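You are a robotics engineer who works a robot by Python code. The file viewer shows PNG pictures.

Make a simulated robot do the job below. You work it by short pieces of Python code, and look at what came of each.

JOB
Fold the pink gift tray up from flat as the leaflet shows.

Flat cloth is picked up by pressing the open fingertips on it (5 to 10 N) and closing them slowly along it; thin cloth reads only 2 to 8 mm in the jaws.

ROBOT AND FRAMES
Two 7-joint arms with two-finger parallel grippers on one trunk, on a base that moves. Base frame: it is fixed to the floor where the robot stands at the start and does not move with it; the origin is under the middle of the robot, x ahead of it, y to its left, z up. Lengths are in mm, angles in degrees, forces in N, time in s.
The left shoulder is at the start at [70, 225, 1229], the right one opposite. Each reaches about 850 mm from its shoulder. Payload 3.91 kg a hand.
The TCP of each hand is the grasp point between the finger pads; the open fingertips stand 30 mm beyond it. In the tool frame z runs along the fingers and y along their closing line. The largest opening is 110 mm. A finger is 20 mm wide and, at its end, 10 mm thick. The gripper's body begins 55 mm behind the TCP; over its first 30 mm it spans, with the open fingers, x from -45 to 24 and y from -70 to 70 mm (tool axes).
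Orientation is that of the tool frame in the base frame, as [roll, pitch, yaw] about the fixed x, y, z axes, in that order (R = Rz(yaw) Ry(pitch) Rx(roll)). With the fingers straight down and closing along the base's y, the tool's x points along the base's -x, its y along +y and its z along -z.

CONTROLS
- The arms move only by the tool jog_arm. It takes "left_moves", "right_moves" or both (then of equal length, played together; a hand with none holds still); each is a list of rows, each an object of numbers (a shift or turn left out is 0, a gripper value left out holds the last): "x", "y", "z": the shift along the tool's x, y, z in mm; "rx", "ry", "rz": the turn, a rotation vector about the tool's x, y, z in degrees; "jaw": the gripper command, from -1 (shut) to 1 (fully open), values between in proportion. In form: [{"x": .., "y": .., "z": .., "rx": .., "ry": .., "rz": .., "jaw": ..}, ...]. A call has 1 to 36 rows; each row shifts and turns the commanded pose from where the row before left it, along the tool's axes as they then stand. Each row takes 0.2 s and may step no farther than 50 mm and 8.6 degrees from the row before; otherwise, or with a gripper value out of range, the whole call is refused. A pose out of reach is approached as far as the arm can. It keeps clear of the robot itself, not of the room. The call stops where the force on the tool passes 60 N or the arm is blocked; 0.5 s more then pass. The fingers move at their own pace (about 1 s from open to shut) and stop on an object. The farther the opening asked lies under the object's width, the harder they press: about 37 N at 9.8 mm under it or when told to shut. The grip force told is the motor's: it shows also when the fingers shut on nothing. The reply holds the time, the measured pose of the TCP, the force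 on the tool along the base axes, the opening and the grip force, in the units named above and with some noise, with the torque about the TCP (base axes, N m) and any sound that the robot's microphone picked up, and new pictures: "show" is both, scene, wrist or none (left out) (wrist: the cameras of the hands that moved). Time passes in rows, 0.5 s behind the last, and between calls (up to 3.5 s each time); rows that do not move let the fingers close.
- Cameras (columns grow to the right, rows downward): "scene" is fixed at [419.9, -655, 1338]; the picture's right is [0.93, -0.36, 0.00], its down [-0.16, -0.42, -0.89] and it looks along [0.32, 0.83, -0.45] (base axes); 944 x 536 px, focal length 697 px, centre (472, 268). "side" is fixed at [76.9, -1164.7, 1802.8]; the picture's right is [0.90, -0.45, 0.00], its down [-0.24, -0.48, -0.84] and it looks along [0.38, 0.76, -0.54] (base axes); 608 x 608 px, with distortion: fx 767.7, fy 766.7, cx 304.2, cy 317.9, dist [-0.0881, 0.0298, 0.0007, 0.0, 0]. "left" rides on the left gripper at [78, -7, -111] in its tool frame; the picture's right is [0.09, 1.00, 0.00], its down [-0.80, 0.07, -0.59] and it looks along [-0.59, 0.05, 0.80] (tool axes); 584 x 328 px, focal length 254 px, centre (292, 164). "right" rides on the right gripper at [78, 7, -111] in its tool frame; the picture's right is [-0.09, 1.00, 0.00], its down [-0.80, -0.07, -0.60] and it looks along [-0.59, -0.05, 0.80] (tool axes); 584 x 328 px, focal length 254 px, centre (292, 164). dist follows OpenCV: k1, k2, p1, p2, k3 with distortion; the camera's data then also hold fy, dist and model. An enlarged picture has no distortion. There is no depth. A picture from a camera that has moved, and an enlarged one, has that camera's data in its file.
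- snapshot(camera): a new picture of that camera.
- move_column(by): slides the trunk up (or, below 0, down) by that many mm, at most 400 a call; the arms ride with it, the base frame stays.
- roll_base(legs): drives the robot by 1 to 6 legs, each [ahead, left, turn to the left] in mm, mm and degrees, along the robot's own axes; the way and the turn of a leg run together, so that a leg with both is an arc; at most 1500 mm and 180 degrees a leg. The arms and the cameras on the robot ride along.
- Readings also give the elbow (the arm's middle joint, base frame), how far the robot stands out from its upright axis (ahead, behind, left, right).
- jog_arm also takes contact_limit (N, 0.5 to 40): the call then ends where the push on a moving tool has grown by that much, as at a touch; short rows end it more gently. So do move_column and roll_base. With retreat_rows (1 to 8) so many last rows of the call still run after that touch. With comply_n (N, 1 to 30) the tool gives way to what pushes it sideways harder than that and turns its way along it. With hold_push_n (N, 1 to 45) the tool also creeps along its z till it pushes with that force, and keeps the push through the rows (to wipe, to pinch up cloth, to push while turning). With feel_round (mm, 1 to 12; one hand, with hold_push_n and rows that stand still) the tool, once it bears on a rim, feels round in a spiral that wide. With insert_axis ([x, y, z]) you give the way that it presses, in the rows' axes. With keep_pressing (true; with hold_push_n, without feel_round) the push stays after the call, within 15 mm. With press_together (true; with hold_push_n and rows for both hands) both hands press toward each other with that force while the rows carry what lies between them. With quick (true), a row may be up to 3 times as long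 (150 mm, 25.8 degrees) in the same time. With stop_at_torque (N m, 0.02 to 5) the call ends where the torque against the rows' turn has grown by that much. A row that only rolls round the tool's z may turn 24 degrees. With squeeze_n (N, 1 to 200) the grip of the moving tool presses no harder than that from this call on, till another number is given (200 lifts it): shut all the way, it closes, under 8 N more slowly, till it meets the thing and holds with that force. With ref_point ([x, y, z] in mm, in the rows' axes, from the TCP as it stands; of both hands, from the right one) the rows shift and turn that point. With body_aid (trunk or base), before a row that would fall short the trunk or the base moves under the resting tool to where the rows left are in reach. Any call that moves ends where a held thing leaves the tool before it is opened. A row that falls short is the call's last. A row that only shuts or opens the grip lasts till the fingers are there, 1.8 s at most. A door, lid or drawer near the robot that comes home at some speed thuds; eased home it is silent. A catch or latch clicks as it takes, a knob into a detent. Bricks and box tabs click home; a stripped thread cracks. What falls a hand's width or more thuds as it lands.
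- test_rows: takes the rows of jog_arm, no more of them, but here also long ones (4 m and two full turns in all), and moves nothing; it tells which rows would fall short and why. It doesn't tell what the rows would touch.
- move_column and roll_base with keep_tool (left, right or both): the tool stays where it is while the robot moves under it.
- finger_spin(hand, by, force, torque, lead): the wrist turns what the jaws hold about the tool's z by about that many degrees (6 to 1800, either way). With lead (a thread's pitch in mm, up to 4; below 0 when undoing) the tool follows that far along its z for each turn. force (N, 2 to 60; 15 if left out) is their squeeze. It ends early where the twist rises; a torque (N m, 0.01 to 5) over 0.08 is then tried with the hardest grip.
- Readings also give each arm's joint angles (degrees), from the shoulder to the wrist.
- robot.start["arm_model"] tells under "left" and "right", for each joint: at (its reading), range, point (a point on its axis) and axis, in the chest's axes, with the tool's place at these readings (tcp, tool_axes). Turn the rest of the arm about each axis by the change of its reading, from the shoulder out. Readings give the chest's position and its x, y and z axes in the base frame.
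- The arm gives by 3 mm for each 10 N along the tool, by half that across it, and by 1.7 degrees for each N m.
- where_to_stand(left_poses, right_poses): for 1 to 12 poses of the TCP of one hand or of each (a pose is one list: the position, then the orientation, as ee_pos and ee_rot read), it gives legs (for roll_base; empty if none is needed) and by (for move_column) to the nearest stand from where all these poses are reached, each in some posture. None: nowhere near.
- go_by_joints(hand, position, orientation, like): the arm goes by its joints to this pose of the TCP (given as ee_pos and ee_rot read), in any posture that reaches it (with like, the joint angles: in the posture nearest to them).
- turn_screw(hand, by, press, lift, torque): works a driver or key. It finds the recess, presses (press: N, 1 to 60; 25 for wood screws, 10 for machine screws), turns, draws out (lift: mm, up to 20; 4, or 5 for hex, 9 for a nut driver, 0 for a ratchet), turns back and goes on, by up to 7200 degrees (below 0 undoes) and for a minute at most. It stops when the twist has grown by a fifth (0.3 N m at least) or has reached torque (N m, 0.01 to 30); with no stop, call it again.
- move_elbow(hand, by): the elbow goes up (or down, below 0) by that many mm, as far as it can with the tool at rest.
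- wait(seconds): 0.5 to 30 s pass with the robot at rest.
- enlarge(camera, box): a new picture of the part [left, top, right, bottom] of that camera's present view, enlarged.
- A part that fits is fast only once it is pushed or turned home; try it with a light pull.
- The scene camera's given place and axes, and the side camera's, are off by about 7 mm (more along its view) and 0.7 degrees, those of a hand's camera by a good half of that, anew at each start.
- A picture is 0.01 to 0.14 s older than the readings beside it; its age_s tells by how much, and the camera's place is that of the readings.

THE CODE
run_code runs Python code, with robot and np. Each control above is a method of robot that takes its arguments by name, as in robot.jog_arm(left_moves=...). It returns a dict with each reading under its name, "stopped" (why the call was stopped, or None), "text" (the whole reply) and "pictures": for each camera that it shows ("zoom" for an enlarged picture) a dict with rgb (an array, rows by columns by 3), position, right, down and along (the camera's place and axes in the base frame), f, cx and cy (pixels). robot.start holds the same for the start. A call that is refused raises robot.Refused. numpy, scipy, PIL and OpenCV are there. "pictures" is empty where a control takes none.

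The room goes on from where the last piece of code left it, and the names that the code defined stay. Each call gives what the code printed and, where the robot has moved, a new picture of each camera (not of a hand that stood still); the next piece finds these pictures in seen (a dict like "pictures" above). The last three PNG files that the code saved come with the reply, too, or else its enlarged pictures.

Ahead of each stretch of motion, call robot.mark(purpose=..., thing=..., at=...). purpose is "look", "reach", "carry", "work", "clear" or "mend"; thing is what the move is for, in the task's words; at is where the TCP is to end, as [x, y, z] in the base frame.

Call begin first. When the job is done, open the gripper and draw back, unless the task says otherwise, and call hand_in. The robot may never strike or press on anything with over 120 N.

Request:
begin()

```text
The code runs in /workdir/runs/start0.
time_s: 0.0
left_ee_pos: [456.4, 123.0, 1112.3]
left_ee_rot: [180.0, -0.1, 180.0]
left_force: [0.2, 0.1, 0.6]
left_moment: [0.01, 0.01, 0.0]
left_gripper_width: 110.1
left_grasp_force: 0.0
left_joint angles: [127.3, 31.1, -109.0, 104.4, -83.7, 30.6, 159.7]
left_elbow: [286.6, 366.0, 1384.6]
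right_ee_pos: [507.3, -207.2, 1182.8]
right_ee_rot: [-180.0, -0.1, -180.0]
right_force: [-0.8, 0.5, 0.2]
right_moment: [-0.04, -0.01, -0.02]
right_gripper_width: 110.2
right_grasp_force: 0.1
right_joint angles: [142.5, 28.7, -128.7, 89.4, -83.8, 44.0, 137.3]
right_elbow: [244.2, -356.7, 1439.6]
trunk travel left (down, up): [-724.0, 216.0]
robot x, y, heading: [-3.3, 1.7, 0.2]
stands out: [560.0, 265.0, 434.0, 436.0]
chest position: [6.0, -0.6, 1228.1]
chest axes: [[1.0, 0.0, -0.0042], [0.0, 1.0, 0.0002], [0.0042, -0.0002, 1.0]]
at 0 s; pictures: scene, right, left, side
```

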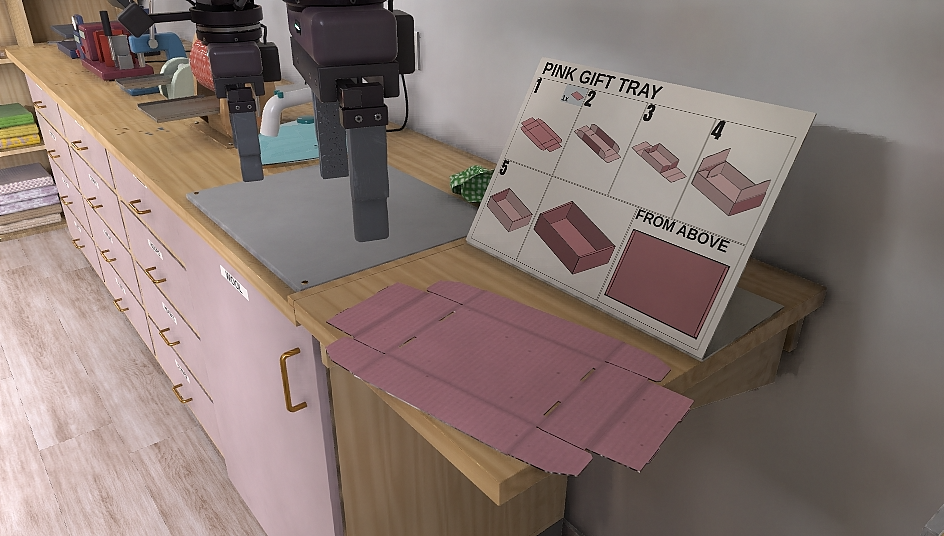

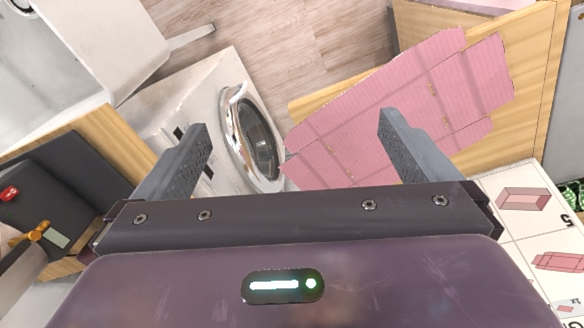

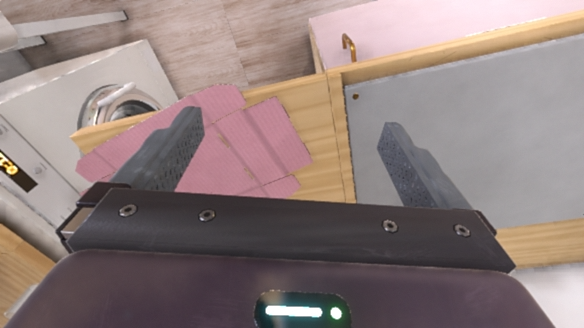

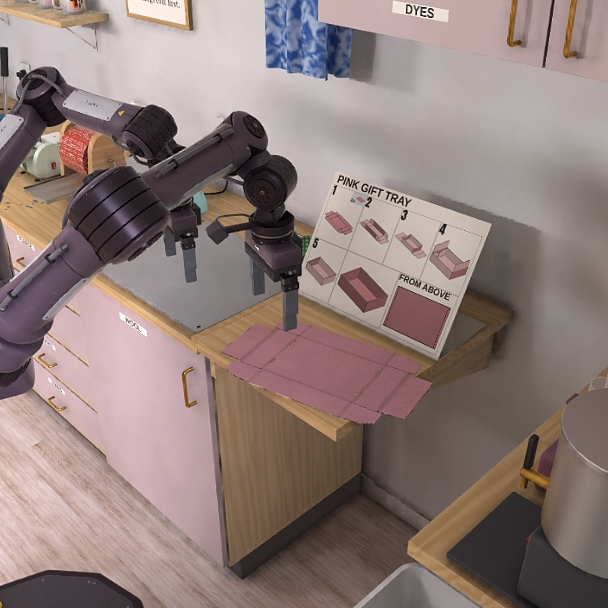

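```python
from PIL import Image
import cv2
def sv(p,n): Image.fromarray(np.array(p['rgb']).astype(np.uint8)).save(n)
Z={}
for n,b in [('l1',[490,60,660,190]),('l2',[620,100,800,240]),('l3',[470,160,760,360])]:
    r=robot.enlarge(camera='scene',box=b); Z[n]=r['pictures']['zoom']; sv(Z[n],n+'.png'); print(Z[n]['rgb'].shape)
print(robot.start.keys()); print(robot.start['arm_model'])
```

```text
(536, 944, 3)
(536, 944, 3)
(536, 944, 3)
dict_keys(['stopped', 'text', 'time_s', 'left_ee_pos', 'left_ee_rot', 'left_force', 'left_moment', 'left_gripper_width', 'left_grasp_force', 'left_joint angles', 'left_elbow', 'right_ee_pos', 'right_ee_rot', 'right_force', 'right_moment', 'right_gripper_width', 'right_grasp_force', 'right_joint angles', 'right_elbow', 'trunk travel left (down, up)', 'robot x, y, heading', 'stands out', 'chest position', 'chest axes', 'pictures', 'arm_model'])
{'left': {'at': [127.34, 31.11, -108.99, 104.42, -83.75, 30.64, 159.68], 'range': [[-66.0, 170.0], [-23.0, 147.0], [-147.0, 147.0], [2.0, 144.0], [-84.0, 84.0], [-115.0, 115.0], [-172.0, 172.0]], 'point': [[64.8, 155.2, 0.4], [64.8, 225.2, 0.4], [125.9, 271.8, 47.4], [280.1, 364.1, 157.9], [409.6, 109.9, 142.2], [446.0, 123.2, 78.0], [446.4, 123.2, 23.0]], 'axis': [[0.0, -1.0, 0.0002], [-0.6099, 0.0002, 0.7925], [-0.6785, -0.5168, -0.5221], [0.4434, 0.2785, -0.8519], [-0.803, -0.2989, -0.5157], [-0.3476, 0.9376, -0.0023], [-0.0073, -0.0002, 1.0]], 'slides': [False, False, False, False, False, False, False], 'tcp': [447.4, 123.3, -112.0], 'tool_axes': [[-1.0, -0.0003, -0.0073], [-0.0004, 1.0, 0.0002], [0.0073, 0.0002, -1.0]]}, 'right': {'at': [142.46, 28.71, -128.66, 89.38, -83.78, 43.99, 137.31], 'range': [[-66.0, 170.0], [-23.0, 147.0], [-147.0, 147.0], [2.0, 144.0], [-84.0, 84.0], [-115.0, 115.0], [-172.0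, 172.0]], 'point': [[64.8, -154.8, 0.5], [64.8, -224.8, 0.5], [112.6, -268.0, 63.3], [238.7, -355.1, 208.2], [457.2, -171.2, 201.5], [495.9, -206.5, 147.8], [496.3, -206.5, 92.8]], 'axis': [[0.0, -1.0, 0.0002], [0.7955, -0.0001, -0.606], [0.5315, -0.4803, 0.6978], [-0.4394, 0.548, 0.7118], [0.5236, -0.4876, 0.6986], [0.6781, 0.735, 0.0049], [0.0075, -0.0003, -1.0]], 'slides': [False, False, False, False, False, False, False], 'tcp': [497.3, -206.6, -42.1], 'tool_axes': [[-1.0, 0.0, -0.0075], [0.0, 1.0, -0.0003], [0.0075, -0.0003, -1.0]]}}
at 0 s; pictures: l1.png, l2.png, l3.png
```

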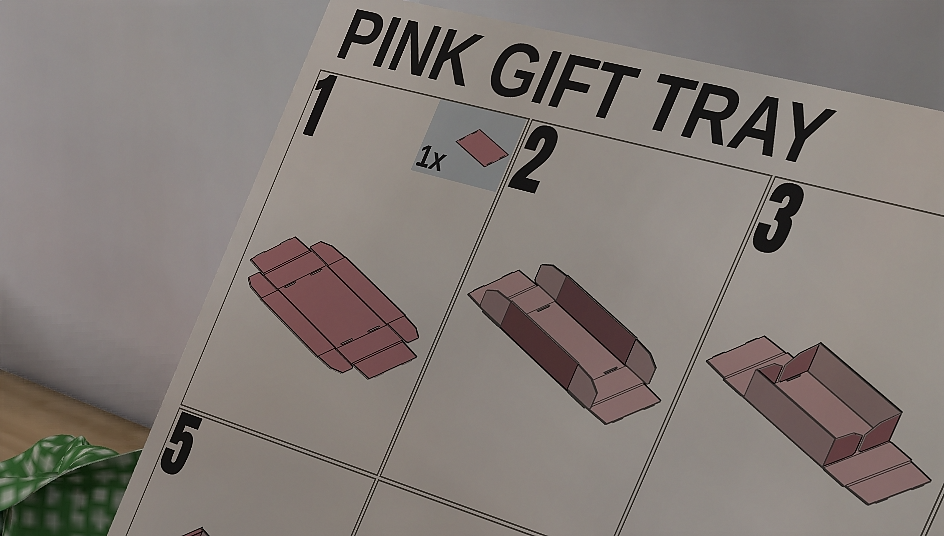

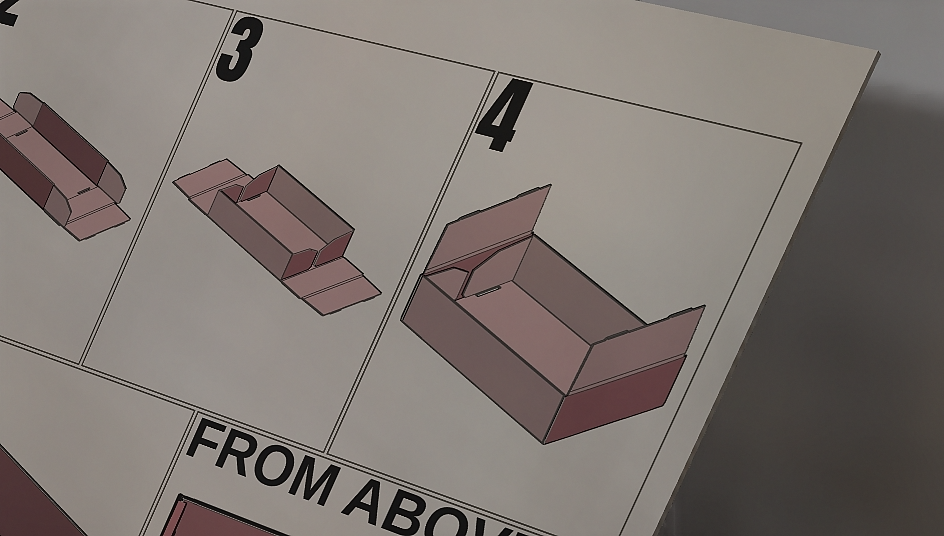

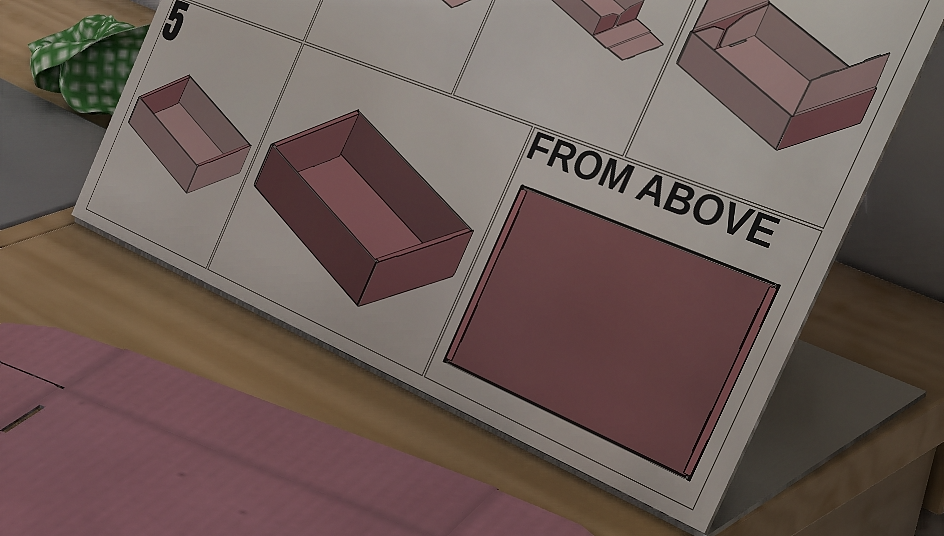

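```python
for n,c,b in [('b1','scene',[310,260,530,400]),('b2','scene',[480,330,720,500]),('b3','side',[200,260,460,460])]:
    r=robot.enlarge(camera=c,box=b); Z[n]=r['pictures']['zoom']; sv(Z[n],n+'.png'); print({k:v for k,v in Z[n].items() if k!='rgb'})
S=robot.start['pictures']
for k in S: print(k,{a:v for a,v in S[k].items() if a!='rgb'})
```

```text
{'position': array([ 419.9, -655. , 1338. ]), 'right': array([ 0.9326, -0.361 ,  0.    ]), 'down': array([-0.1638, -0.4232, -0.8911]), 'along': array([ 0.3217,  0.831 , -0.4538]), 'f': 2670.0, 'cx': 671.1, 'cy': 30.6, 'age_s': 0.067}
{'position': array([ 419.9, -655. , 1338. ]), 'right': array([ 0.9326, -0.361 ,  0.    ]), 'down': array([-0.1638, -0.4232, -0.8911]), 'along': array([ 0.3217,  0.831 , -0.4538]), 'f': 2198.8, 'cx': 68.4, 'cy': -195.5, 'age_s': 0.067}
{'position': array([   76.9, -1164.7,  1802.8]), 'right': array([ 0.8952, -0.4456,  0.    ]), 'down': array([-0.2395, -0.4811, -0.8433]), 'along': array([ 0.3758,  0.755 , -0.5374]), 'f': 1785.4, 'cx': 243.3, 'cy': 205.1, 'age_s': 0.065}
scene {'position': array([ 419.9, -655. , 1338. ]), 'right': array([ 0.9326, -0.361 ,  0.    ]), 'down': array([-0.1638, -0.4232, -0.8911]), 'along': array([ 0.3217,  0.831 , -0.4538]), 'f': 697.4, 'cx': 472.0, 'cy': 268.0, 'age_s': 0.067}
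right {'position': array([ 429.8, -199.1, 1292.5]), 'right': array([ 8.770e-02,  9.961e-01, -4.000e-04]), 'down': array([ 0.8008, -0.0704,  0.5949]), 'along': array([ 0.5925, -0.0524, -0.8038]), 'f': 253.8, 'cx': 292.0, 'cy': 164.0, 'age_s': 0.036}
left {'position': array([ 377.8,  117.3, 1224.7]), 'right': array([-0.0881,  0.9961, -0.0012]), 'down': array([0.802 , 0.0717, 0.5929]), 'along': array([ 0.5906,  0.0513, -0.8052]), 'f': 253.8, 'cx': 292.0, 'cy': 164.0, 'age_s': 0.037}
side {'position': array([   76.9, -1164.7,  1802.8]), 'right': array([ 0.8952, -0.4456,  0.    ]), 'down': array([-0.2395, -0.4811, -0.8433]), 'along': array([ 0.3758,  0.755 , -0.5374]), 'f': 767.7, 'cx': 304.2, 'cy': 317.9, 'fy': 766.7, 'dist': array([-0.0881,  0.0298,  0.0007,  0.    ,  0.    ]), 'model': 'radial', 'age_s': 0.065}
at 0 s; pictures: b1.png, b2.png, b3.png
```

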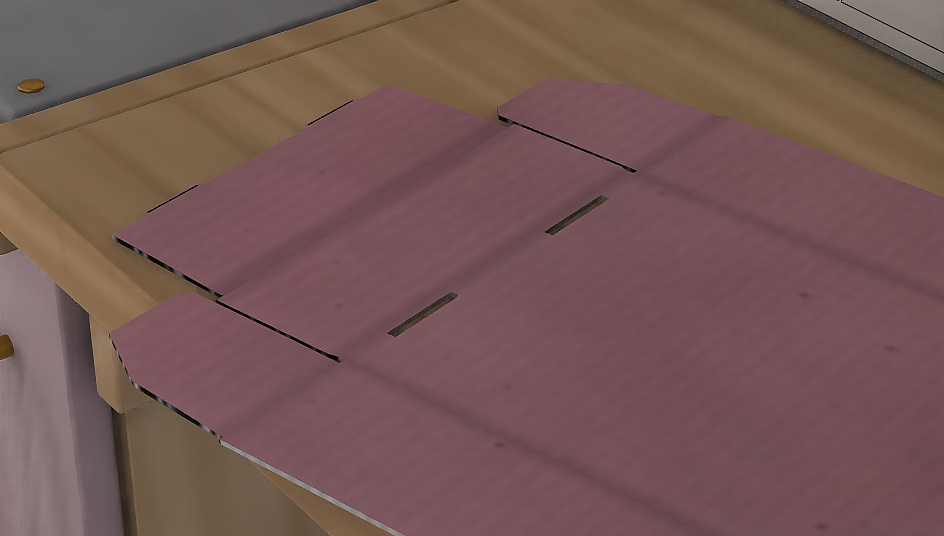

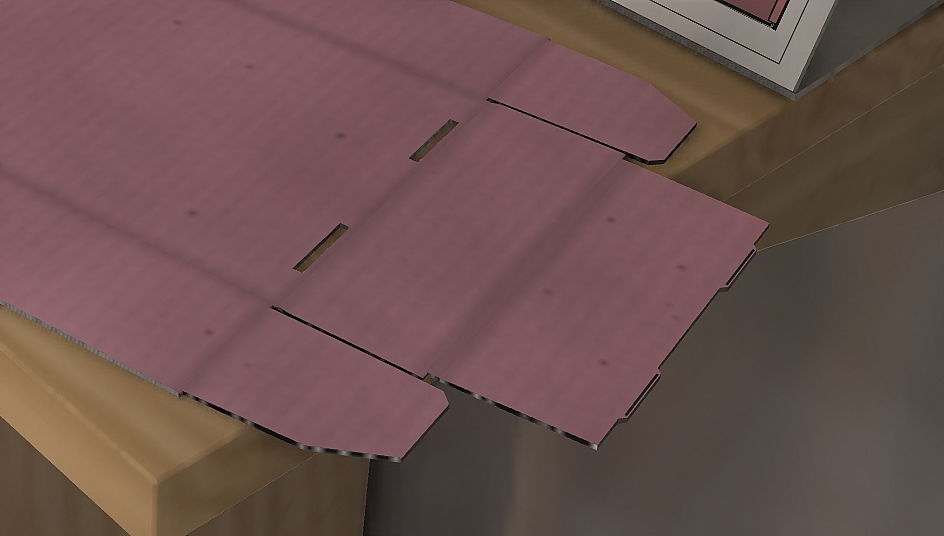

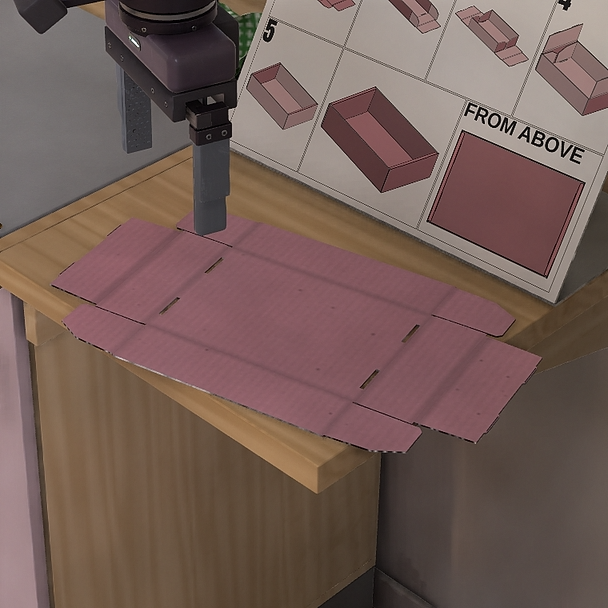

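```python
for n,c,b in [('r1','right',[270,10,560,200]),('lf1','left',[60,60,360,215]),('s2','side',[210,310,350,420])]:
    r=robot.enlarge(camera=c,box=b); Z[n]=r['pictures']['zoom']; sv(Z[n],n+'.png'); print(Z[n]['rgb'].shape,{k:v for k,v in Z[n].items() if k!='rgb'})
```

```text
(328, 584, 3) {'position': array([ 429.8, -199.1, 1292.5]), 'right': array([ 8.770e-02,  9.961e-01, -4.000e-04]), 'down': array([ 0.8008, -0.0704,  0.5949]), 'along': array([ 0.5925, -0.0524, -0.8038]), 'f': 438.1, 'cx': 79.9, 'cy': 265.9, 'age_s': 0.036}
(328, 584, 3) {'position': array([ 377.8,  117.3, 1224.7]), 'right': array([-0.0881,  0.9961, -0.0012]), 'down': array([0.802 , 0.0717, 0.5929]), 'along': array([ 0.5906,  0.0513, -0.8052]), 'f': 494.0, 'cx': 451.6, 'cy': 215.6, 'age_s': 0.037}
(608, 608, 3) {'position': array([   76.9, -1164.7,  1802.8]), 'right': array([ 0.8952, -0.4456,  0.    ]), 'down': array([-0.2395, -0.4811, -0.8433]), 'along': array([ 0.3758,  0.755 , -0.5374]), 'f': 3324.8, 'cx': 409.1, 'cy': 99.1, 'age_s': 0.065}
at 0 s; pictures: r1.png, lf1.png, s2.png
```

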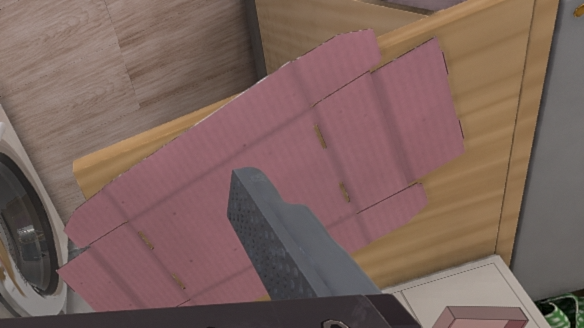

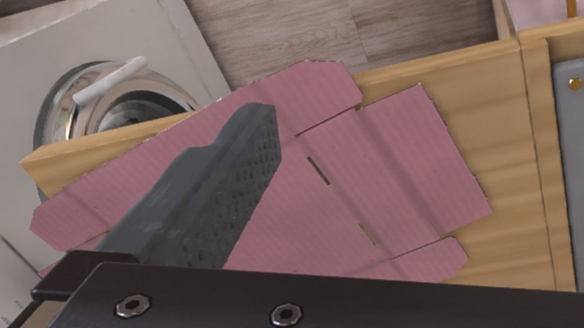

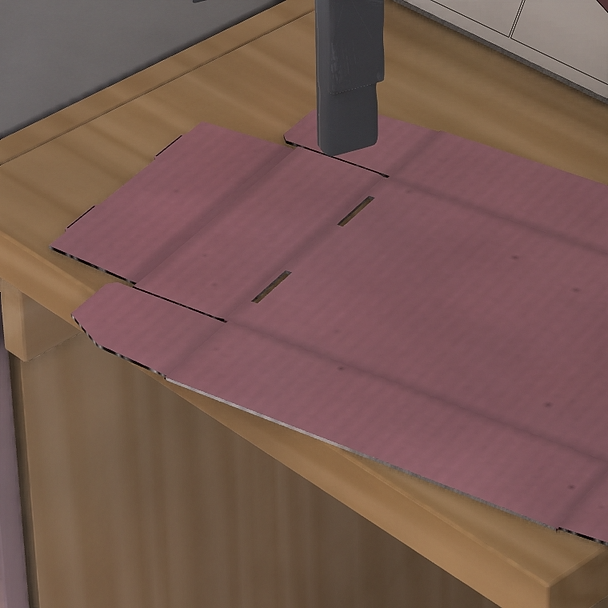

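```python
np.set_printoptions(precision=1,suppress=True,linewidth=160)
def ray(p,u,v):
    x=(u-p['cx'])/p['f']; y=(v-p['cy'])/p.get('fy',p['f'])
    if 'dist' in p:
        K=np.array([[p['f'],0,p['cx']],[0,p['fy'],p['cy']],[0,0,1]])
        x,y=cv2.undistortPoints(np.array([[[u,v]]],float),K,np.array(p['dist']))[0,0]
    d=np.array(p['along'])+x*np.array(p['right'])+y*np.array(p['down'])
    return np.array(p['position'],float),d/np.linalg.norm(d)
def proj(p,X):
    X=np.array(X,float)-p['position']; z=X@p['along']; x=X@p['right']/z; y=X@p['down']/z
    if 'dist' in p:
        k1,k2,p1,p2,k3=p['dist']; r2=x*x+y*y; q=1+k1*r2+k2*r2*r2
        x,y=x*q+2*p1*x*y+p2*(r2+2*x*x), y*q+p1*(r2+2*y*y)+2*p2*x*y
    return np.stack([p['cx']+p['f']*x,p['cy']+p.get('fy',p['f'])*y],-1)
def tri(obs):
    A=np.zeros((3,3));b=np.zeros(3);R=[ray(*o) for o in obs]
    for o,d in R:
        M=np.eye(3)-np.outer(d,d);A+=M;b+=M@o
    X=np.linalg.solve(A,b)
    return X,np.array([np.linalg.norm(np.cross(X-o,d)) for o,d in R])
def onz(p,u,v,z):
    o,d=ray(p,u,v); return o+d*(z-o[2])/d[2]
OB={
'floorLN':[('b1',339,359),('s2',225,320),('r1',316,104),('lf1',296,135)],
'floorLF':[('b1',635,170),('s2',388,176),('r1',357,213),('lf1',390,259)],
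'innLN':[('b1',114,235),('s2',51,246),('r1',439,37),('lf1',420,83)],
'innLF':[('b1',388,85),('s2',205,123),('r1',464,151),('lf1',493,211)],
'floorRN':[('b2',271,306),('b3',354,403),('r1',129,221),('lf1',109,232)],
'floorRF':[('b2',487,99),('b3',432,315),('r1',189,300)],
'innRN':[('b2',597,444),('b3',475,441),('r1',57,270)],
'innRF':[('b2',769,223),('b3',543,357)],
'tabcorner':[('b2',158,483),('b3',318,465),('r1',74,165),('lf1',21,163)],
'screw':[('b1',31,85),('lf1',574,83),('r1',580,10)],
'leafR':[('b2',793,95),('b3',555,303)],
'leafL':[('l3',72,218),('r1',498,256)],
}
for k,o in OB.items():
    print(k,*tri([(Z[n],u,v) for n,u,v in o]))
```

```text
floorLN [567.7  10.4 875.9] [6.5 6.  2.7 1.3]
floorLF [690.8  84.4 875.8] [7.3 6.  4.5 2.3]
innLN [517.7 104.6 875.5] [7.9 6.9 5.6 2.2]
innLF [628.6 173.1 874.5] [8.9 6.  5.7 2.9]
floorRN [ 678.5 -166.5  875.1] [3.8 6.1 2.2 1.2]
floorRF [796.7 -96.1 879.8] [4.  5.3 1.3]
innRN [ 740.5 -254.   874.2] [3.2 4.1 1. ]
innRF [ 821.5 -222.2  909. ] [3.2 3.2]
tabcorner [ 614.4 -220.   870.5] [4.4 3.2 2.4 1.2]
screw [509.  214.7 879.4] [6.5 5.1 7.6]
leafR [ 860.2 -180.9  922.8] [1.7 1.7]
leafL [755.1 242.8 892.9] [2.9 2.9]
at 0 s; pictures: none, as the robot has not moved
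```

```python
from scipy.optimize import least_squares
from scipy.spatial.transform import Rotation as Rot
camof={'b1':'scene','b2':'scene','l3':'scene','l1':'scene','l2':'scene','b3':'side','s2':'side','r1':'right','lf1':'left'}
cams=['scene','side','right','left']
def adj(p,c):
    q=dict(p);R=Rot.from_rotvec(np.radians(c[3:])).as_matrix()
    q['position']=p['position']+c[:3]
    for k in('right','down','along'):q[k]=R@p[k]
    return q
names=list(OB)
X0=np.array([tri([(Z[n],u,v) for n,u,v in OB[k]])[0] for k in names])
def res(x):
    C=x[:24].reshape(4,6);X=x[25:].reshape(-1,3);z=x[24];r=[]
    for i,c in enumerate(cams):
        s=1 if i<2 else .55
        r+=list(C[i,:3]/(5*s))+list(C[i,3:]/(.45*s))
    for j,k in enumerate(names):
        for n,u,v in OB[k]:
            r+=list((proj(adj(Z[n],C[cams.index(camof[n])]),X[j])-[u,v])/(1.5 if n[0] in 'bs' or n=='l3' else 1))
        if j<8:r.append((X[j,2]-z)/(.3 if 'floor' in k else 1))
    return np.array(r)
sol=least_squares(res,np.r_[np.zeros(24),875,X0.ravel()])
CC=dict(zip(cams,sol.x[:24].reshape(4,6)));zt=sol.x[24];XX=dict(zip(names,sol.x[25:].reshape(-1,3)))
print(CC,zt,np.sqrt(np.mean(sol.fun**2)),np.sqrt(np.linalg.inv(sol.jac.T@sol.jac)[24,24]));print(XX)
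Cn=(XX['floorLN']+XX['floorLF']+XX['floorRN']+XX['floorRF'])/4
ev=(XX['floorLN']+XX['floorLF']-XX['floorRN']-XX['floorRF']);print(np.linalg.norm(ev)/2);ev[2]=0;ev/=np.linalg.norm(ev);eu=np.array([ev[1],-ev[0],0])
print(Cn,eu,np.degrees(np.arctan2(eu[1],eu[0])))
for k in XX: print(k,np.array([(XX[k]-Cn)@eu,(XX[k]-Cn)@ev]))
def plan(p,z,C,eu,ev,ur=(-200,260),vr=(-300,300),s=2,grid=50):
    vs=np.arange(vr[1],vr[0],-1/s);us=np.arange(ur[1],ur[0],-1/s)
    V,U=np.meshgrid(vs,us);P=C+U[...,None]*eu+V[...,None]*ev;P[...,2]=z
    uv=proj(p,P).astype(np.float32)
    im=cv2.remap(np.array(p['rgb']).astype(np.uint8),uv[...,0],uv[...,1],cv2.INTER_CUBIC)
    for v in range(-1000,1000,grid):
        for u in range(-1000,1000,grid):
            cv2.drawMarker(im,(int((vr[1]-v)*s),int((ur[1]-u)*s)),(0,255,255),cv2.MARKER_CROSS,5,1)
        cv2.putText(im,str(v),(int((vr[1]-v)*s),12),0,.4,(255,255,0));cv2.putText(im,str(v),(0,int((ur[1]-v)*s)),0,.4,(255,255,0))
    return im
p=robot.enlarge(camera='scene',box=[270,190,770,510])['pictures']['zoom'];Z['all']=p
Image.fromarray(plan(adj(p,CC['scene']),zt,Cn,eu,ev)).save('plan.png')
```

```text
{'scene': array([-3.2,  2.7,  0.1, -0.8, -0.4,  0.2]), 'side': array([-0.6, -0.1,  0.6,  0.1, -0. , -0.2]), 'right': array([-0.7, -0.9,  2.7,  0.2,  0.2,  0.4]), 'left': array([ 1.9,  0.1, -2.9,  0.2,  0. , -0.2])} 871.5879405118376 0.6871990080320075 2.9212916373633466
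{'floorLN': array([568.6,  12.1, 871.6]), 'floorLF': array([692.3,  86.8, 871.6]), 'innLN': array([518. , 106.5, 871.4]), 'innLF': array([629.5, 175.2, 870.9]), 'floorRN': array([ 679.2, -165.3,  871.6]), 'floorRF': array([802.5, -89.8, 871.6]), 'innRN': array([ 742.9, -253.3,  870.9]), 'innRF': array([ 855. , -185.4,  871.6]), 'tabcorner': array([ 616.1, -219.2,  866.7]), 'screw': array([508.6, 219.3, 870.4]), 'leafR': array([ 907.9, -128.2,  873.7]), 'leafL': array([766.9, 272.8, 868.7])}
208.58286944017715
[685.6 -39.  871.6] [0.8 0.5 0. ] 31.9416626269737
floorLN [-72.3 105.3]
floorLF [ 72.3 103.3]
innLN [-65.2 212.2]
innLF [ 65.7 211.5]
floorRN [ -72.3 -103.7]
floorRF [  72.3 -104.9]
innRN [ -64.7 -212.1]
innRF [  66.3 -213.8]
tabcorner [-154.3 -116.1]
screw [-13.5 312.9]
leafR [ 141.4 -193.2]
leafL [234.  221.6]
at 0 s; pictures: plan.png
```

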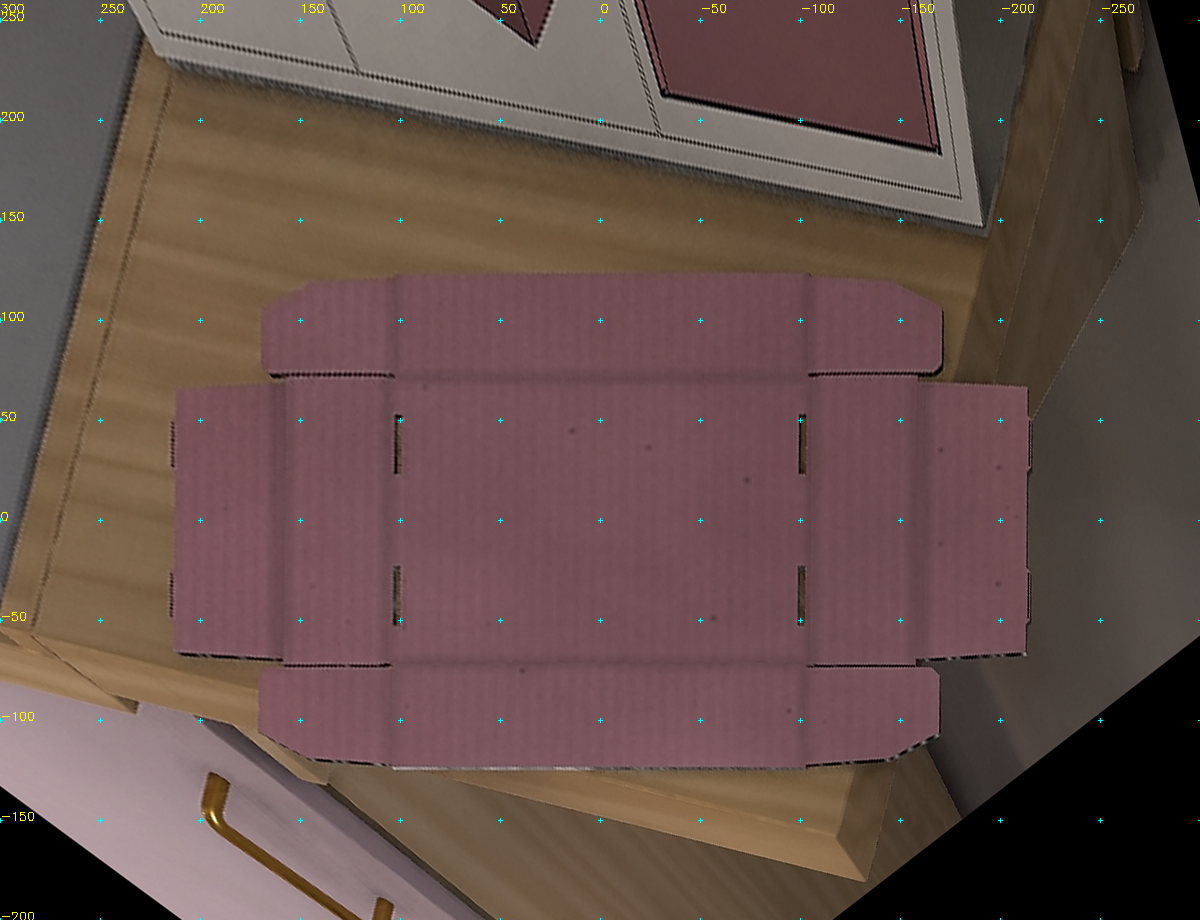

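```python
for n,c,b in [('f1','scene',[200,0,440,250]),('f2','left',[340,100,480,215]),('f3','side',[150,140,350,340])]:
    r=robot.enlarge(camera=c,box=b); Z[n]=r['pictures']['zoom']; sv(Z[n],n+'.png')
A={k:adj(S[k],CC[k]) for k in S}
print('sink leg',onz(A['right'],213,27,0),onz(A['left'],126,15,0))
print('washer corner',onz(A['right'],233,46,0),onz(A['left'],147,40,0),onz(A['right'],280,135,0))
print('cab corner',onz(A['side'],243,578,0),onz(A['side'],362,492,0),onz(A['side'],228,567,100),onz(A['side'],38,412,100))
print('counter corner',tri([(A['right'],108,103),(A['side'],408,541)]))
print('sink corner',tri([(A['right'],116,106),(A['side'],418,563)]))
for z in (200,300): print('base',z,onz(A['side'],142,603,z),onz(A['side'],105,575,z),onz(A['side'],45,570,z))
print('leaflet top',tri([(A['scene'],542,58),(A['side'],336,171)]),tri([(A['scene'],816,112),(A['side'],492,221)]))
```

```text
sink leg [ 579.4 -567.7    0. ] [ 564.7 -559.3    0. ]
washer corner [ 665.3 -494.8    0. ] [ 654.9 -496.2    0. ] [1161.4 -326.4    0. ]
cab corner [565.6 205.3   0. ] [1044.2  349.1    0. ] [516.1 182.2 100. ] [ 169.4 1103.1  100. ]
counter corner (array([ 574.6, -521. ,  890.7]), array([1.7, 1.7]))
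sink corner (array([ 590.3, -537.6,  852.4]), array([2.8, 2.8]))
base 200 [256.   93.1 200. ] [195.2 218.4 200. ] [ 57.4 302.2 200. ]
base 300 [244.8  14.6 300. ] [187.8 132.1 300. ] [ 58.6 210.7 300. ]
leaflet top (array([ 907.9,  325.7, 1131. ]), array([0.3, 0.3])) (array([1056.4,  -67.3, 1135.7]), array([0.7, 0.7]))
at 0 s; pictures: f1.png, f2.png, f3.png
```

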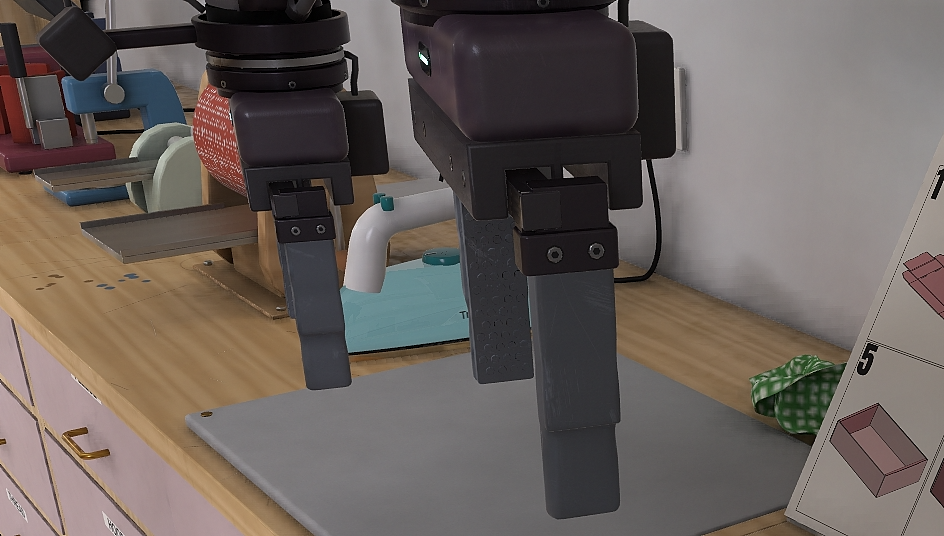

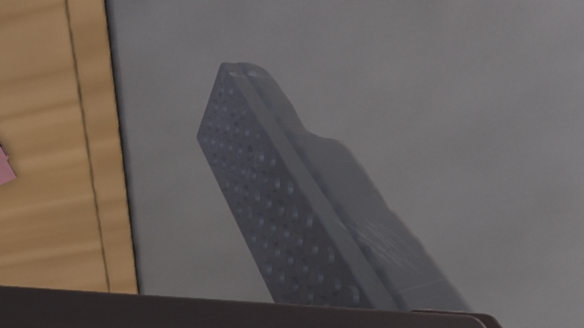

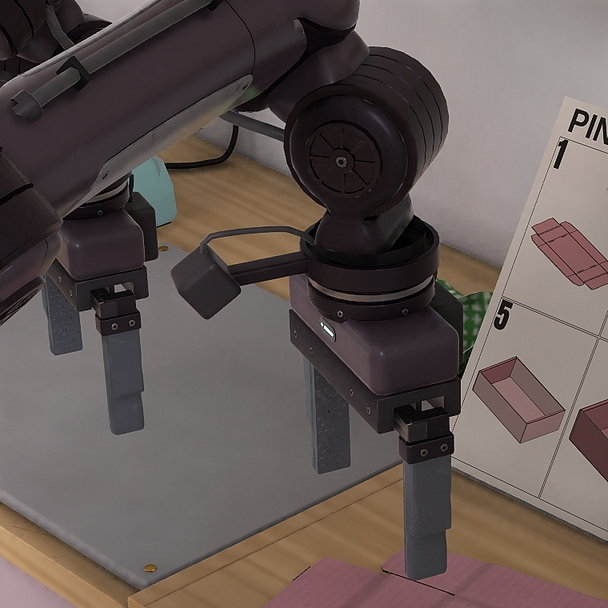

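```python
AM=robot.start['arm_model']
def fk(h,q):
    m=AM[h];R=np.eye(3);t=np.zeros(3);P=[]
    for i in range(7):
        p=np.array(m['point'][i]);a=np.array(m['axis'][i]);a=a/np.linalg.norm(a)
        P.append(R@p+t)
        Ri=Rot.from_rotvec(a*np.radians(q[i]-m['at'][i])).as_matrix()
        t=R@(p-Ri@p)+t;R=R@Ri
    return R@np.array(m['tcp'])+t,R@np.array(m['tool_axes']).T,np.array(P)
def ikfam(h,p,R,ch,Rc,j5s=(-80,-60,-40,-20,0)):
    pc=Rc.T@(p-ch);Rt=Rc.T@R;rg=np.array(AM[h]['range']);out=[]
    for j5 in j5s:
        best=None
        for q0 in ([90,40,-80,90,j5,50,100],[40,30,-30,80,j5,70,0],[60,40,-50,60,j5,50,-100]):
            def f(q):
                a,b,_=fk(h,q);return np.r_[a-pc,200*Rot.from_matrix(b@Rt.T).as_rotvec(),q[4]-j5]
            s=least_squares(f,q0,bounds=(rg[:,0],rg[:,1]),max_nfev=40)
            if s.cost<1:best=s.x;break
        if best is not None:out.append((best,fk(h,best)[2]@Rc.T+ch))
    return out
ZT=869.6
B=dict(o=np.array([Cn[0],Cn[1],ZT]),R=np.array([eu,ev,[0,0,1]]).T)
def W(p):return B['o']+np.array(p,float)@B['R'].T
def Lc(P):return (np.array(P,float)-B['o'])@B['R']
def ori(cam,lu=0,lv=0):
    # cam: heading of tool x in blank frame; lu, lv: body leans toward +u / +v
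    c,s=np.cos(np.radians(cam)),np.sin(np.radians(cam))
    R=np.array([[c,s,0],[s,-c,0],[0,0,-1.]]).T
    return Rot.from_rotvec(np.radians([-lv,lu,0])).as_matrix()@R
def tcp(tip,R):return W(np.array(tip)-R@[0,0,30]),B['R']@R
KP=[('left','near',[-85,85,5],ori(90,-30)),('left','far',[92,50,0],ori(90,3)),('left','lend',[0,180,0],ori(0)),('left','lend180',[0,100,0],ori(180)),('left','hold',[0,30,0],ori(90,0,20)),
('right','hold',[0,-15,0],ori(-90,0,-35)),('right','ear',[85,-145,10],ori(-90)),('right','rend',[0,-200,-15],ori(180,0,-30)),('right','roll',[0,-100,90],ori(180))]
for st in [(230,-80,12,1300)]:
    Rc=Rot.from_euler('z',st[2],degrees=True).as_matrix();ch=np.array([st[0],st[1],st[3]])+Rc@[9,0,0]
    for h,n,t,R in KP:
        print(h,n)
        for q,P in ikfam(h,*tcp(t,R),ch,Rc):print('   ',q.round(),P[3].round(),proj(A['scene'],P[[3,4,5]]).round().ravel())
p=robot.enlarge(camera='scene',box=[560,380,717,480])['pictures']['zoom'];Z['e']=p;sv(p,'e.png');print(p['f'])
```

```text
left near
    [  92.  -17. -126.  107.  -80.  -26.  149.] [ 553.  114. 1299.] [324. -54. 293. 187. 297. 244.]
    [   9.   11.  -56.  111.  -60. -108.   44.] [ 303.  205. 1008.] [120. 214. 306. 208. 297. 244.]
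    [  15.   16.  -65.  113.  -40. -105.   33.] [ 323.  238. 1019.] [137. 194. 291. 210. 297. 244.]
    [  21.   20.  -74.  114.  -20. -103.   22.] [ 343.  260. 1032.] [153. 175. 277. 216. 297. 244.]
    [  27.   22.  -83.  115.   -0. -103.   11.] [ 366.  273. 1046.] [170. 160. 265. 224. 297. 244.]
left far
    [ 74.   8. -92.  60. -80.  -8.  71.] [ 534.  237. 1220.] [294.  14. 523.  80. 516. 146.]
    [  91.    4. -123.   68.  -60.   16.   87.] [ 549.  220. 1297.] [303. -57. 511.  86. 516. 146.]
    [ 101.   -4. -142.   73.  -40.   28.  103.] [ 551.  187. 1345.] [ 306. -106.  497.   91.  516.  146.]
    [  22.  -13.  -13.   76.  -20. -104.  -33.] [ 398.  112. 1039.] [203. 208. 453. 158. 516. 146.]
    [  22.  -11.  -20.   77.    0. -104.  -48.] [ 396.  121. 1037.] [201. 208. 454. 162. 516. 146.]
left lend
    [ 70.  36. -93. 106. -80. -19.  -1.] [ 457.  362. 1214.] [221.   8. 384.  80. 372. 146.]
    [  94.   29. -122.  109.  -60.   -6.    8.] [ 493.  340. 1308.] [241. -72. 375.  79. 372. 146.]
    [ 109.   16. -143.  112.  -40.    2.   18.] [ 515.  284. 1382.] [ 256. -143.  366.   80.  372.  146.]
left lend180
    [   3.  -21.   -5.   97.  -60. -113.   84.] [ 311.   58. 1021.] [116. 256. 377. 174. 425. 160.]
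    [   2.  -13.  -13.  100.  -40. -110.   72.] [ 298.   90. 1010.] [107. 254. 368. 174. 425. 160.]
left hold
    [ 37.  19. -52.  92. -80. -42.  64.] [ 420.  275. 1079.] [211. 130. 421. 116. 422. 170.]
    [ 66.  26. -90.  97. -60. -20.  81.] [ 480.  322. 1188.] [245.  33. 417. 104. 422. 170.]
    [  90.   20. -120.  100.  -40.   -7.   96.] [ 519.  299. 1291.] [269. -55. 409. 102. 422. 170.]
    [ 105.    7. -142.  101.  -20.   -1.  112.] [ 537.  238. 1366.] [ 284. -127.  403.  103.  422.  170.]
    [ -4. -16. -18. 102.  -0. -92. -54.] [ 276.   71. 1013.] [ 80. 263. 357. 192. 422. 170.]
right hold
    [ 47.  33. -57.  77. -80.  -0.  11.] [ 575. -390. 1133.] [571. 350. 677. 204. 623. 254.]
    [ 67.  39. -91.  83. -60.  17.  22.] [ 607. -405. 1206.] [660. 224. 653. 192. 623. 254.]
    [  84.   36. -117.   87.  -40.   27.   35.] [ 627. -393. 1267.] [700.  83. 638. 193. 623. 254.]
    [  96.   30. -138.   89.  -20.   32.   48.] [ 638. -365. 1315.] [698. -35. 632. 199. 623. 254.]
right ear
    [ 74.  22. -86.  56. -80. -11.  13.] [ 638. -318. 1226.] [622. 127. 697. 107. 671. 180.]
    [  92.   18. -124.   65.  -60.   16.   30.] [ 649. -299. 1303.] [636. -22. 659. 106. 671. 180.]
    [ 102.   10. -147.   70.  -40.   28.   47.] [ 645. -266. 1349.] [ 607. -116.  645.  114.  671.  180.]
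right rend
    [ 65.  39. -78.  51. -80.  17.  78.] [ 605. -406. 1199.] [654. 239. 861. 239. 812. 317.]
    [  80.   40. -111.   60.  -60.   36.   94.] [ 617. -412. 1251.] [701. 133. 823. 231. 812. 317.]
    [  90.   38. -133.   66.  -40.   45.  109.] [ 624. -404. 1288.] [719.  41. 806. 239. 812. 317.]
right roll
    [  91.   35. -101.   95.  -80.    0.  130.] [ 632. -385. 1304.] [711.  -5. 605.  19. 597. 109.]
    [ 111.   28. -128.   99.  -60.   14.  139.] [ 628. -356. 1386.] [ 693. -223.  584.   22.  597.  109.]
    [ 123.   17. -147.  102.  -40.   22.  149.] [ 612. -309. 1444.] [ 615. -374.  575.   28.  597.  109.]
3738.0
at 0 s; pictures: e.png
```

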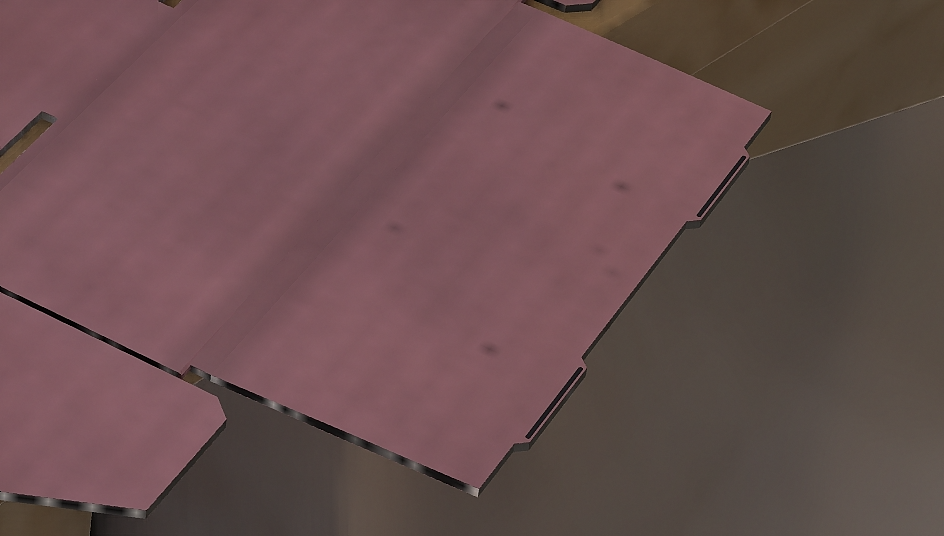

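```python
last=robot.start
def rep(r,hs=('left','right')):
    global last; last=r
    print('t',r['time_s'],'stopped:',r['stopped'],{k:v for k,v in r.items() if k not in robot.start})
    for h in hs:
        p,R=pose(h);print(' ',h,'tip',Lc(p+R@[0,0,30]),'F',np.array(r[h+'_force'])@B['R'],'g',r[h+'_gripper_width'],r[h+'_grasp_force'],'q',np.round(r[h+'_joint angles']),'el',np.round(r[h+'_elbow']))
def pose(h): return np.array(last[h+'_ee_pos'],float),Rot.from_euler('xyz',last[h+'_ee_rot'],degrees=True).as_matrix()
robot.mark(purpose='reach',thing='pink gift tray',at=[779,-177,1183])
r=robot.roll_base(legs=[[233,-107,12]]);rep(r);print(r['robot x, y, heading'])
if not r['stopped']:
    r=robot.move_column(by=110,keep_tool='both');rep(r);print(r['text'])
```

```text
t 2.8 stopped: None {}
  left tip [ 70.1 156.7 212.9] F [ 0.2 -0.2 -0.7] g 110.1 0.0 q [ 127.   31. -109.  104.  -84.   31.  160.] el [ 446.  332. 1385.]
  right tip [   3.8 -170.9  282.2] F [-0.4  0.3 -0.2] g 110.2 0.0 q [ 142.   29. -129.   89.  -84.   44.  137.] el [ 550. -382. 1436.]
[238.7, -85.1, 11.9]
t 5.0 stopped: None {}
  left tip [ 69.8 157.  212.4] F [ 0.6 -0.3  0.5] g 110.1 0.1 q [ 116.   32. -114.  108.  -74.   18.  164.] el [ 469.  340. 1448.]
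  right tip [   3.3 -170.1  282. ] F [-0.4  0.6  0. ] g 110.2 0.0 q [ 132.   34. -129.   98.  -73.   31.  147.] el [ 581. -397. 1497.]
time_s: 5.0
left_ee_pos: [661.9, 131.1, 1112.0]
left_ee_rot: [180.0, -0.2, -168.0]
left_force: [0.7, 0.1, 0.5]
left_moment: [-0.02, 0.01, 0.02]
left_gripper_width: 110.1
left_grasp_force: 0.1
left_joint angles: [115.9, 31.8, -114.4, 107.8, -73.7, 17.6, 163.9]
left_elbow: [468.8, 339.6, 1447.8]
right_ee_pos: [778.5, -181.7, 1181.6]
right_ee_rot: [179.9, -0.1, -168.2]
right_force: [-0.7, 0.3, 0.0]
right_moment: [0.0, 0.02, -0.02]
right_gripper_width: 110.2
right_grasp_force: 0.0
right_joint angles: [131.9, 34.2, -128.9, 98.3, -72.6, 31.3, 147.1]
right_elbow: [580.9, -397.1, 1496.7]
trunk travel left (down, up): [-834.0, 106.0]
robot x, y, heading: [238.7, -85.2, 11.9]
stands out: [559.0, 265.0, 440.0, 461.0]
chest position: [246.5, -82.6, 1337.6]
chest axes: [[0.9788, 0.2049, -0.0044], [-0.2049, 0.9788, 0.0002], [0.0043, 0.0007, 1.0]]
at 5 s; pictures: scene, right, left, side
```

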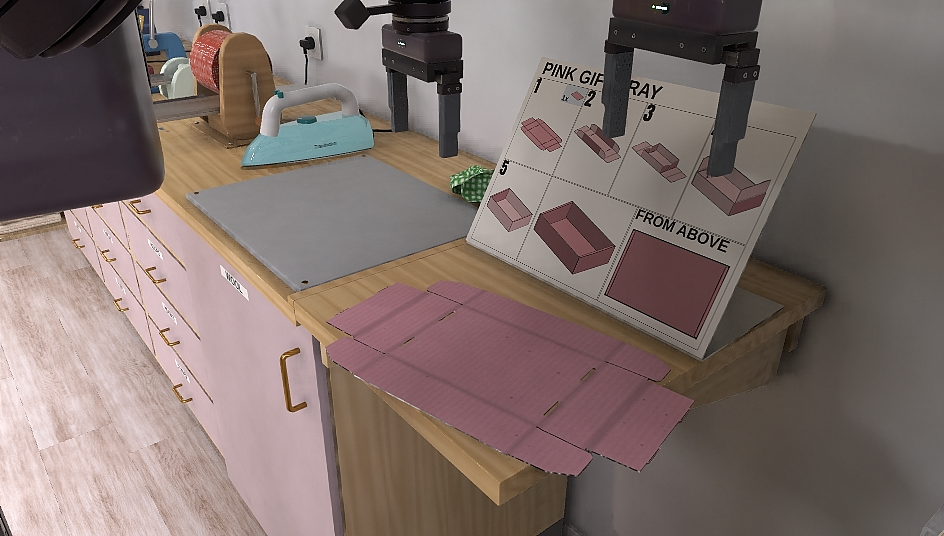

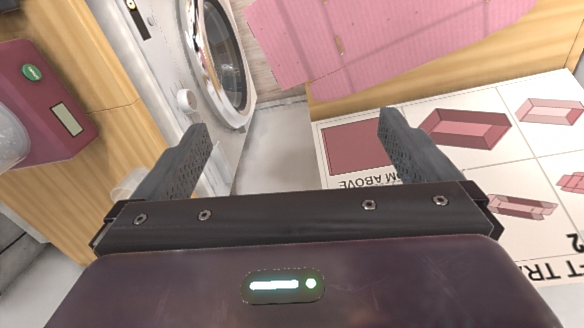

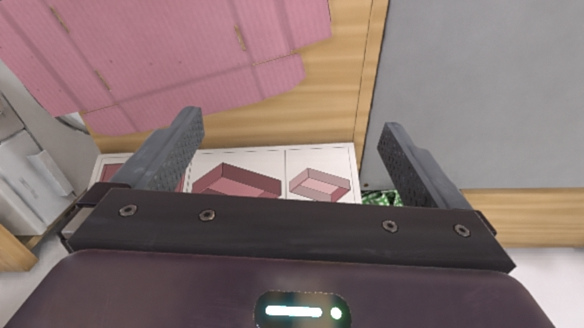

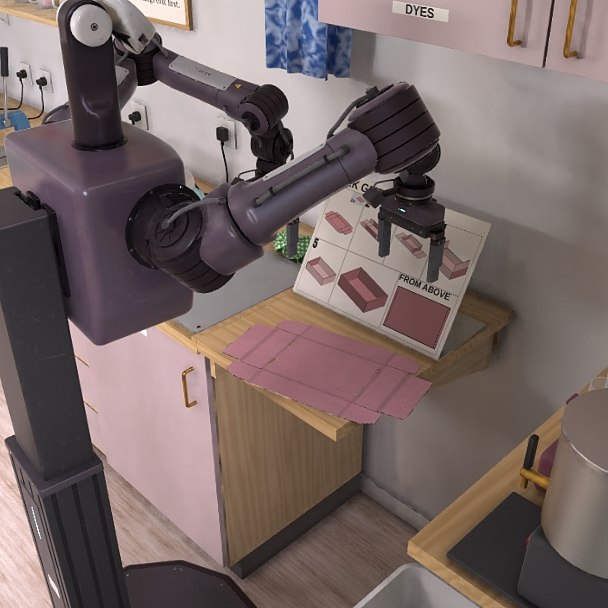

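```python
def wp(P,R,g,off=(0,0,30)):
    # blank-frame point P of tool point off
    return (W(np.array(P,float)-R@np.array(off,float)),B['R']@R,g)
def seg_n(a,b,sm,sd):
    return max(1,int(np.ceil(max(np.linalg.norm(b[0]-a[0])/sm,np.degrees(Rot.from_matrix(a[1].T@b[1]).magnitude())/sd)-1e-6)))
def interp(a,b,n):
    rv=Rot.from_matrix(a[1].T@b[1]).as_rotvec()
    return [(a[0]+(b[0]-a[0])*i/n,a[1]@Rot.from_rotvec(rv*i/n).as_matrix(),b[2]) for i in range(1,n+1)]
def dense(h,wps,sm=35,sd=8,start=None):
    a=start or (*pose(h),None);out=[a]
    for b in wps:
        out+=interp(a,b,seg_n(a,b,sm,sd));a=b
    return out
def torows(P):
    rows=[]
    for a,b in zip(P[:-1],P[1:]):
        d=a[1].T@(b[0]-a[0]);rv=np.degrees(Rot.from_matrix(a[1].T@b[1]).as_rotvec())
        row=dict(zip(('x','y','z','rx','ry','rz'),[round(float(x),3) for x in np.r_[d,rv]]))
        if b[2] is not None:row['jaw']=float(np.clip(b[2]/55-1,-1,1))
        rows.append(row)
    return rows
def resamp(P,n):
    out=[P[0]];m=len(P)-1
    for i in range(1,n+1):
        s=i*m/n;k=min(int(np.ceil(s-1e-9))-1,m-1);f=s-k;a,b=P[k],P[k+1]
        out.append((a[0]+(b[0]-a[0])*f,a[1]@Rot.from_rotvec(Rot.from_matrix(a[1].T@b[1]).as_rotvec()*f).as_matrix(),b[2]))
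    return out
def mk(left=None,right=None,sm=35,sd=8):
    D={h:dense(h,w,sm,sd) for h,w in(('left',left),('right',right)) if w}
    n=max(len(p)-1 for p in D.values())
    return {h+'_moves':torows(resamp(p,n)) for h,p in D.items()}
def go(left=None,right=None,sm=35,sd=8,**kw):
    m=mk(left,right,sm,sd);r=robot.jog_arm(**m,**kw);rep(r);return r
def test(left=None,right=None,sm=35,sd=8):
    m=mk(left,right,sm,sd);r=robot.test_rows(**m);print(len(list(m.values())[0]),r['text']);return r
RH=ori(-90,0,-28);RN=ori(90,-30)
Lw=[wp([-142,90,25],RN,70,(0,-35,30))];Rw=[wp([0,-15,20],RH,40)]
r=test(Lw,Rw);print({k:v for k,v in r.items() if k!='text'})
```

```text
15 left hand would fall short: row 15 (row 15: the arm would meet the robot's body; short by 15.0 mm and 4.0 degrees; the last pose is in reach with the trunk moved by 50.0 mm; with body_aid the robot looks for a place from which the rows are in reach)
{'stopped': None, 'left hand would fall short': "row 15 (row 15: the arm would meet the robot's body; short by 15.0 mm and 4.0 degrees; the last pose is in reach with the trunk moved by 50.0 mm; with body_aid the robot looks for a place from which the rows are in reach)", 'pictures': {}}
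at 5 s; pictures: scene, side
```

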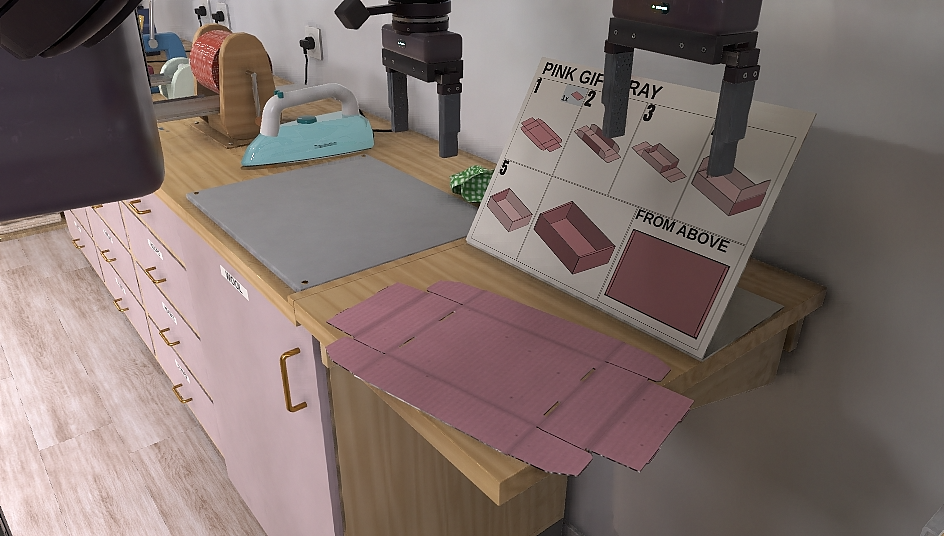

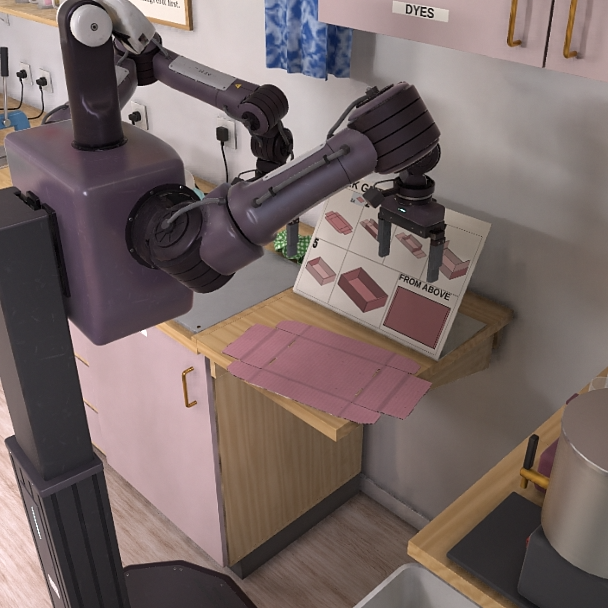

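```python
RN=ori(90,-24);oN=(0,-35,30)
Lw=[wp([-137,90,12],RN,70,oN)]
def arcN(phis,r):return [wp([-72-rr*np.cos(np.radians(a)),90,1+rr*np.sin(np.radians(a))],RN,70,oN) for a,rr in zip(phis,r)]
F1=[wp([-120,90,-22],RN,70,oN)]+arcN([0,15,30,45,60,75,90,102,112],[46,44,42,41,40,40,40,40,40])
r=test(Lw,Rw);r=test(Lw+F1)
```

```text
15 every row is in reach
21 every row is in reach
at 5 s; pictures: scene, side
```

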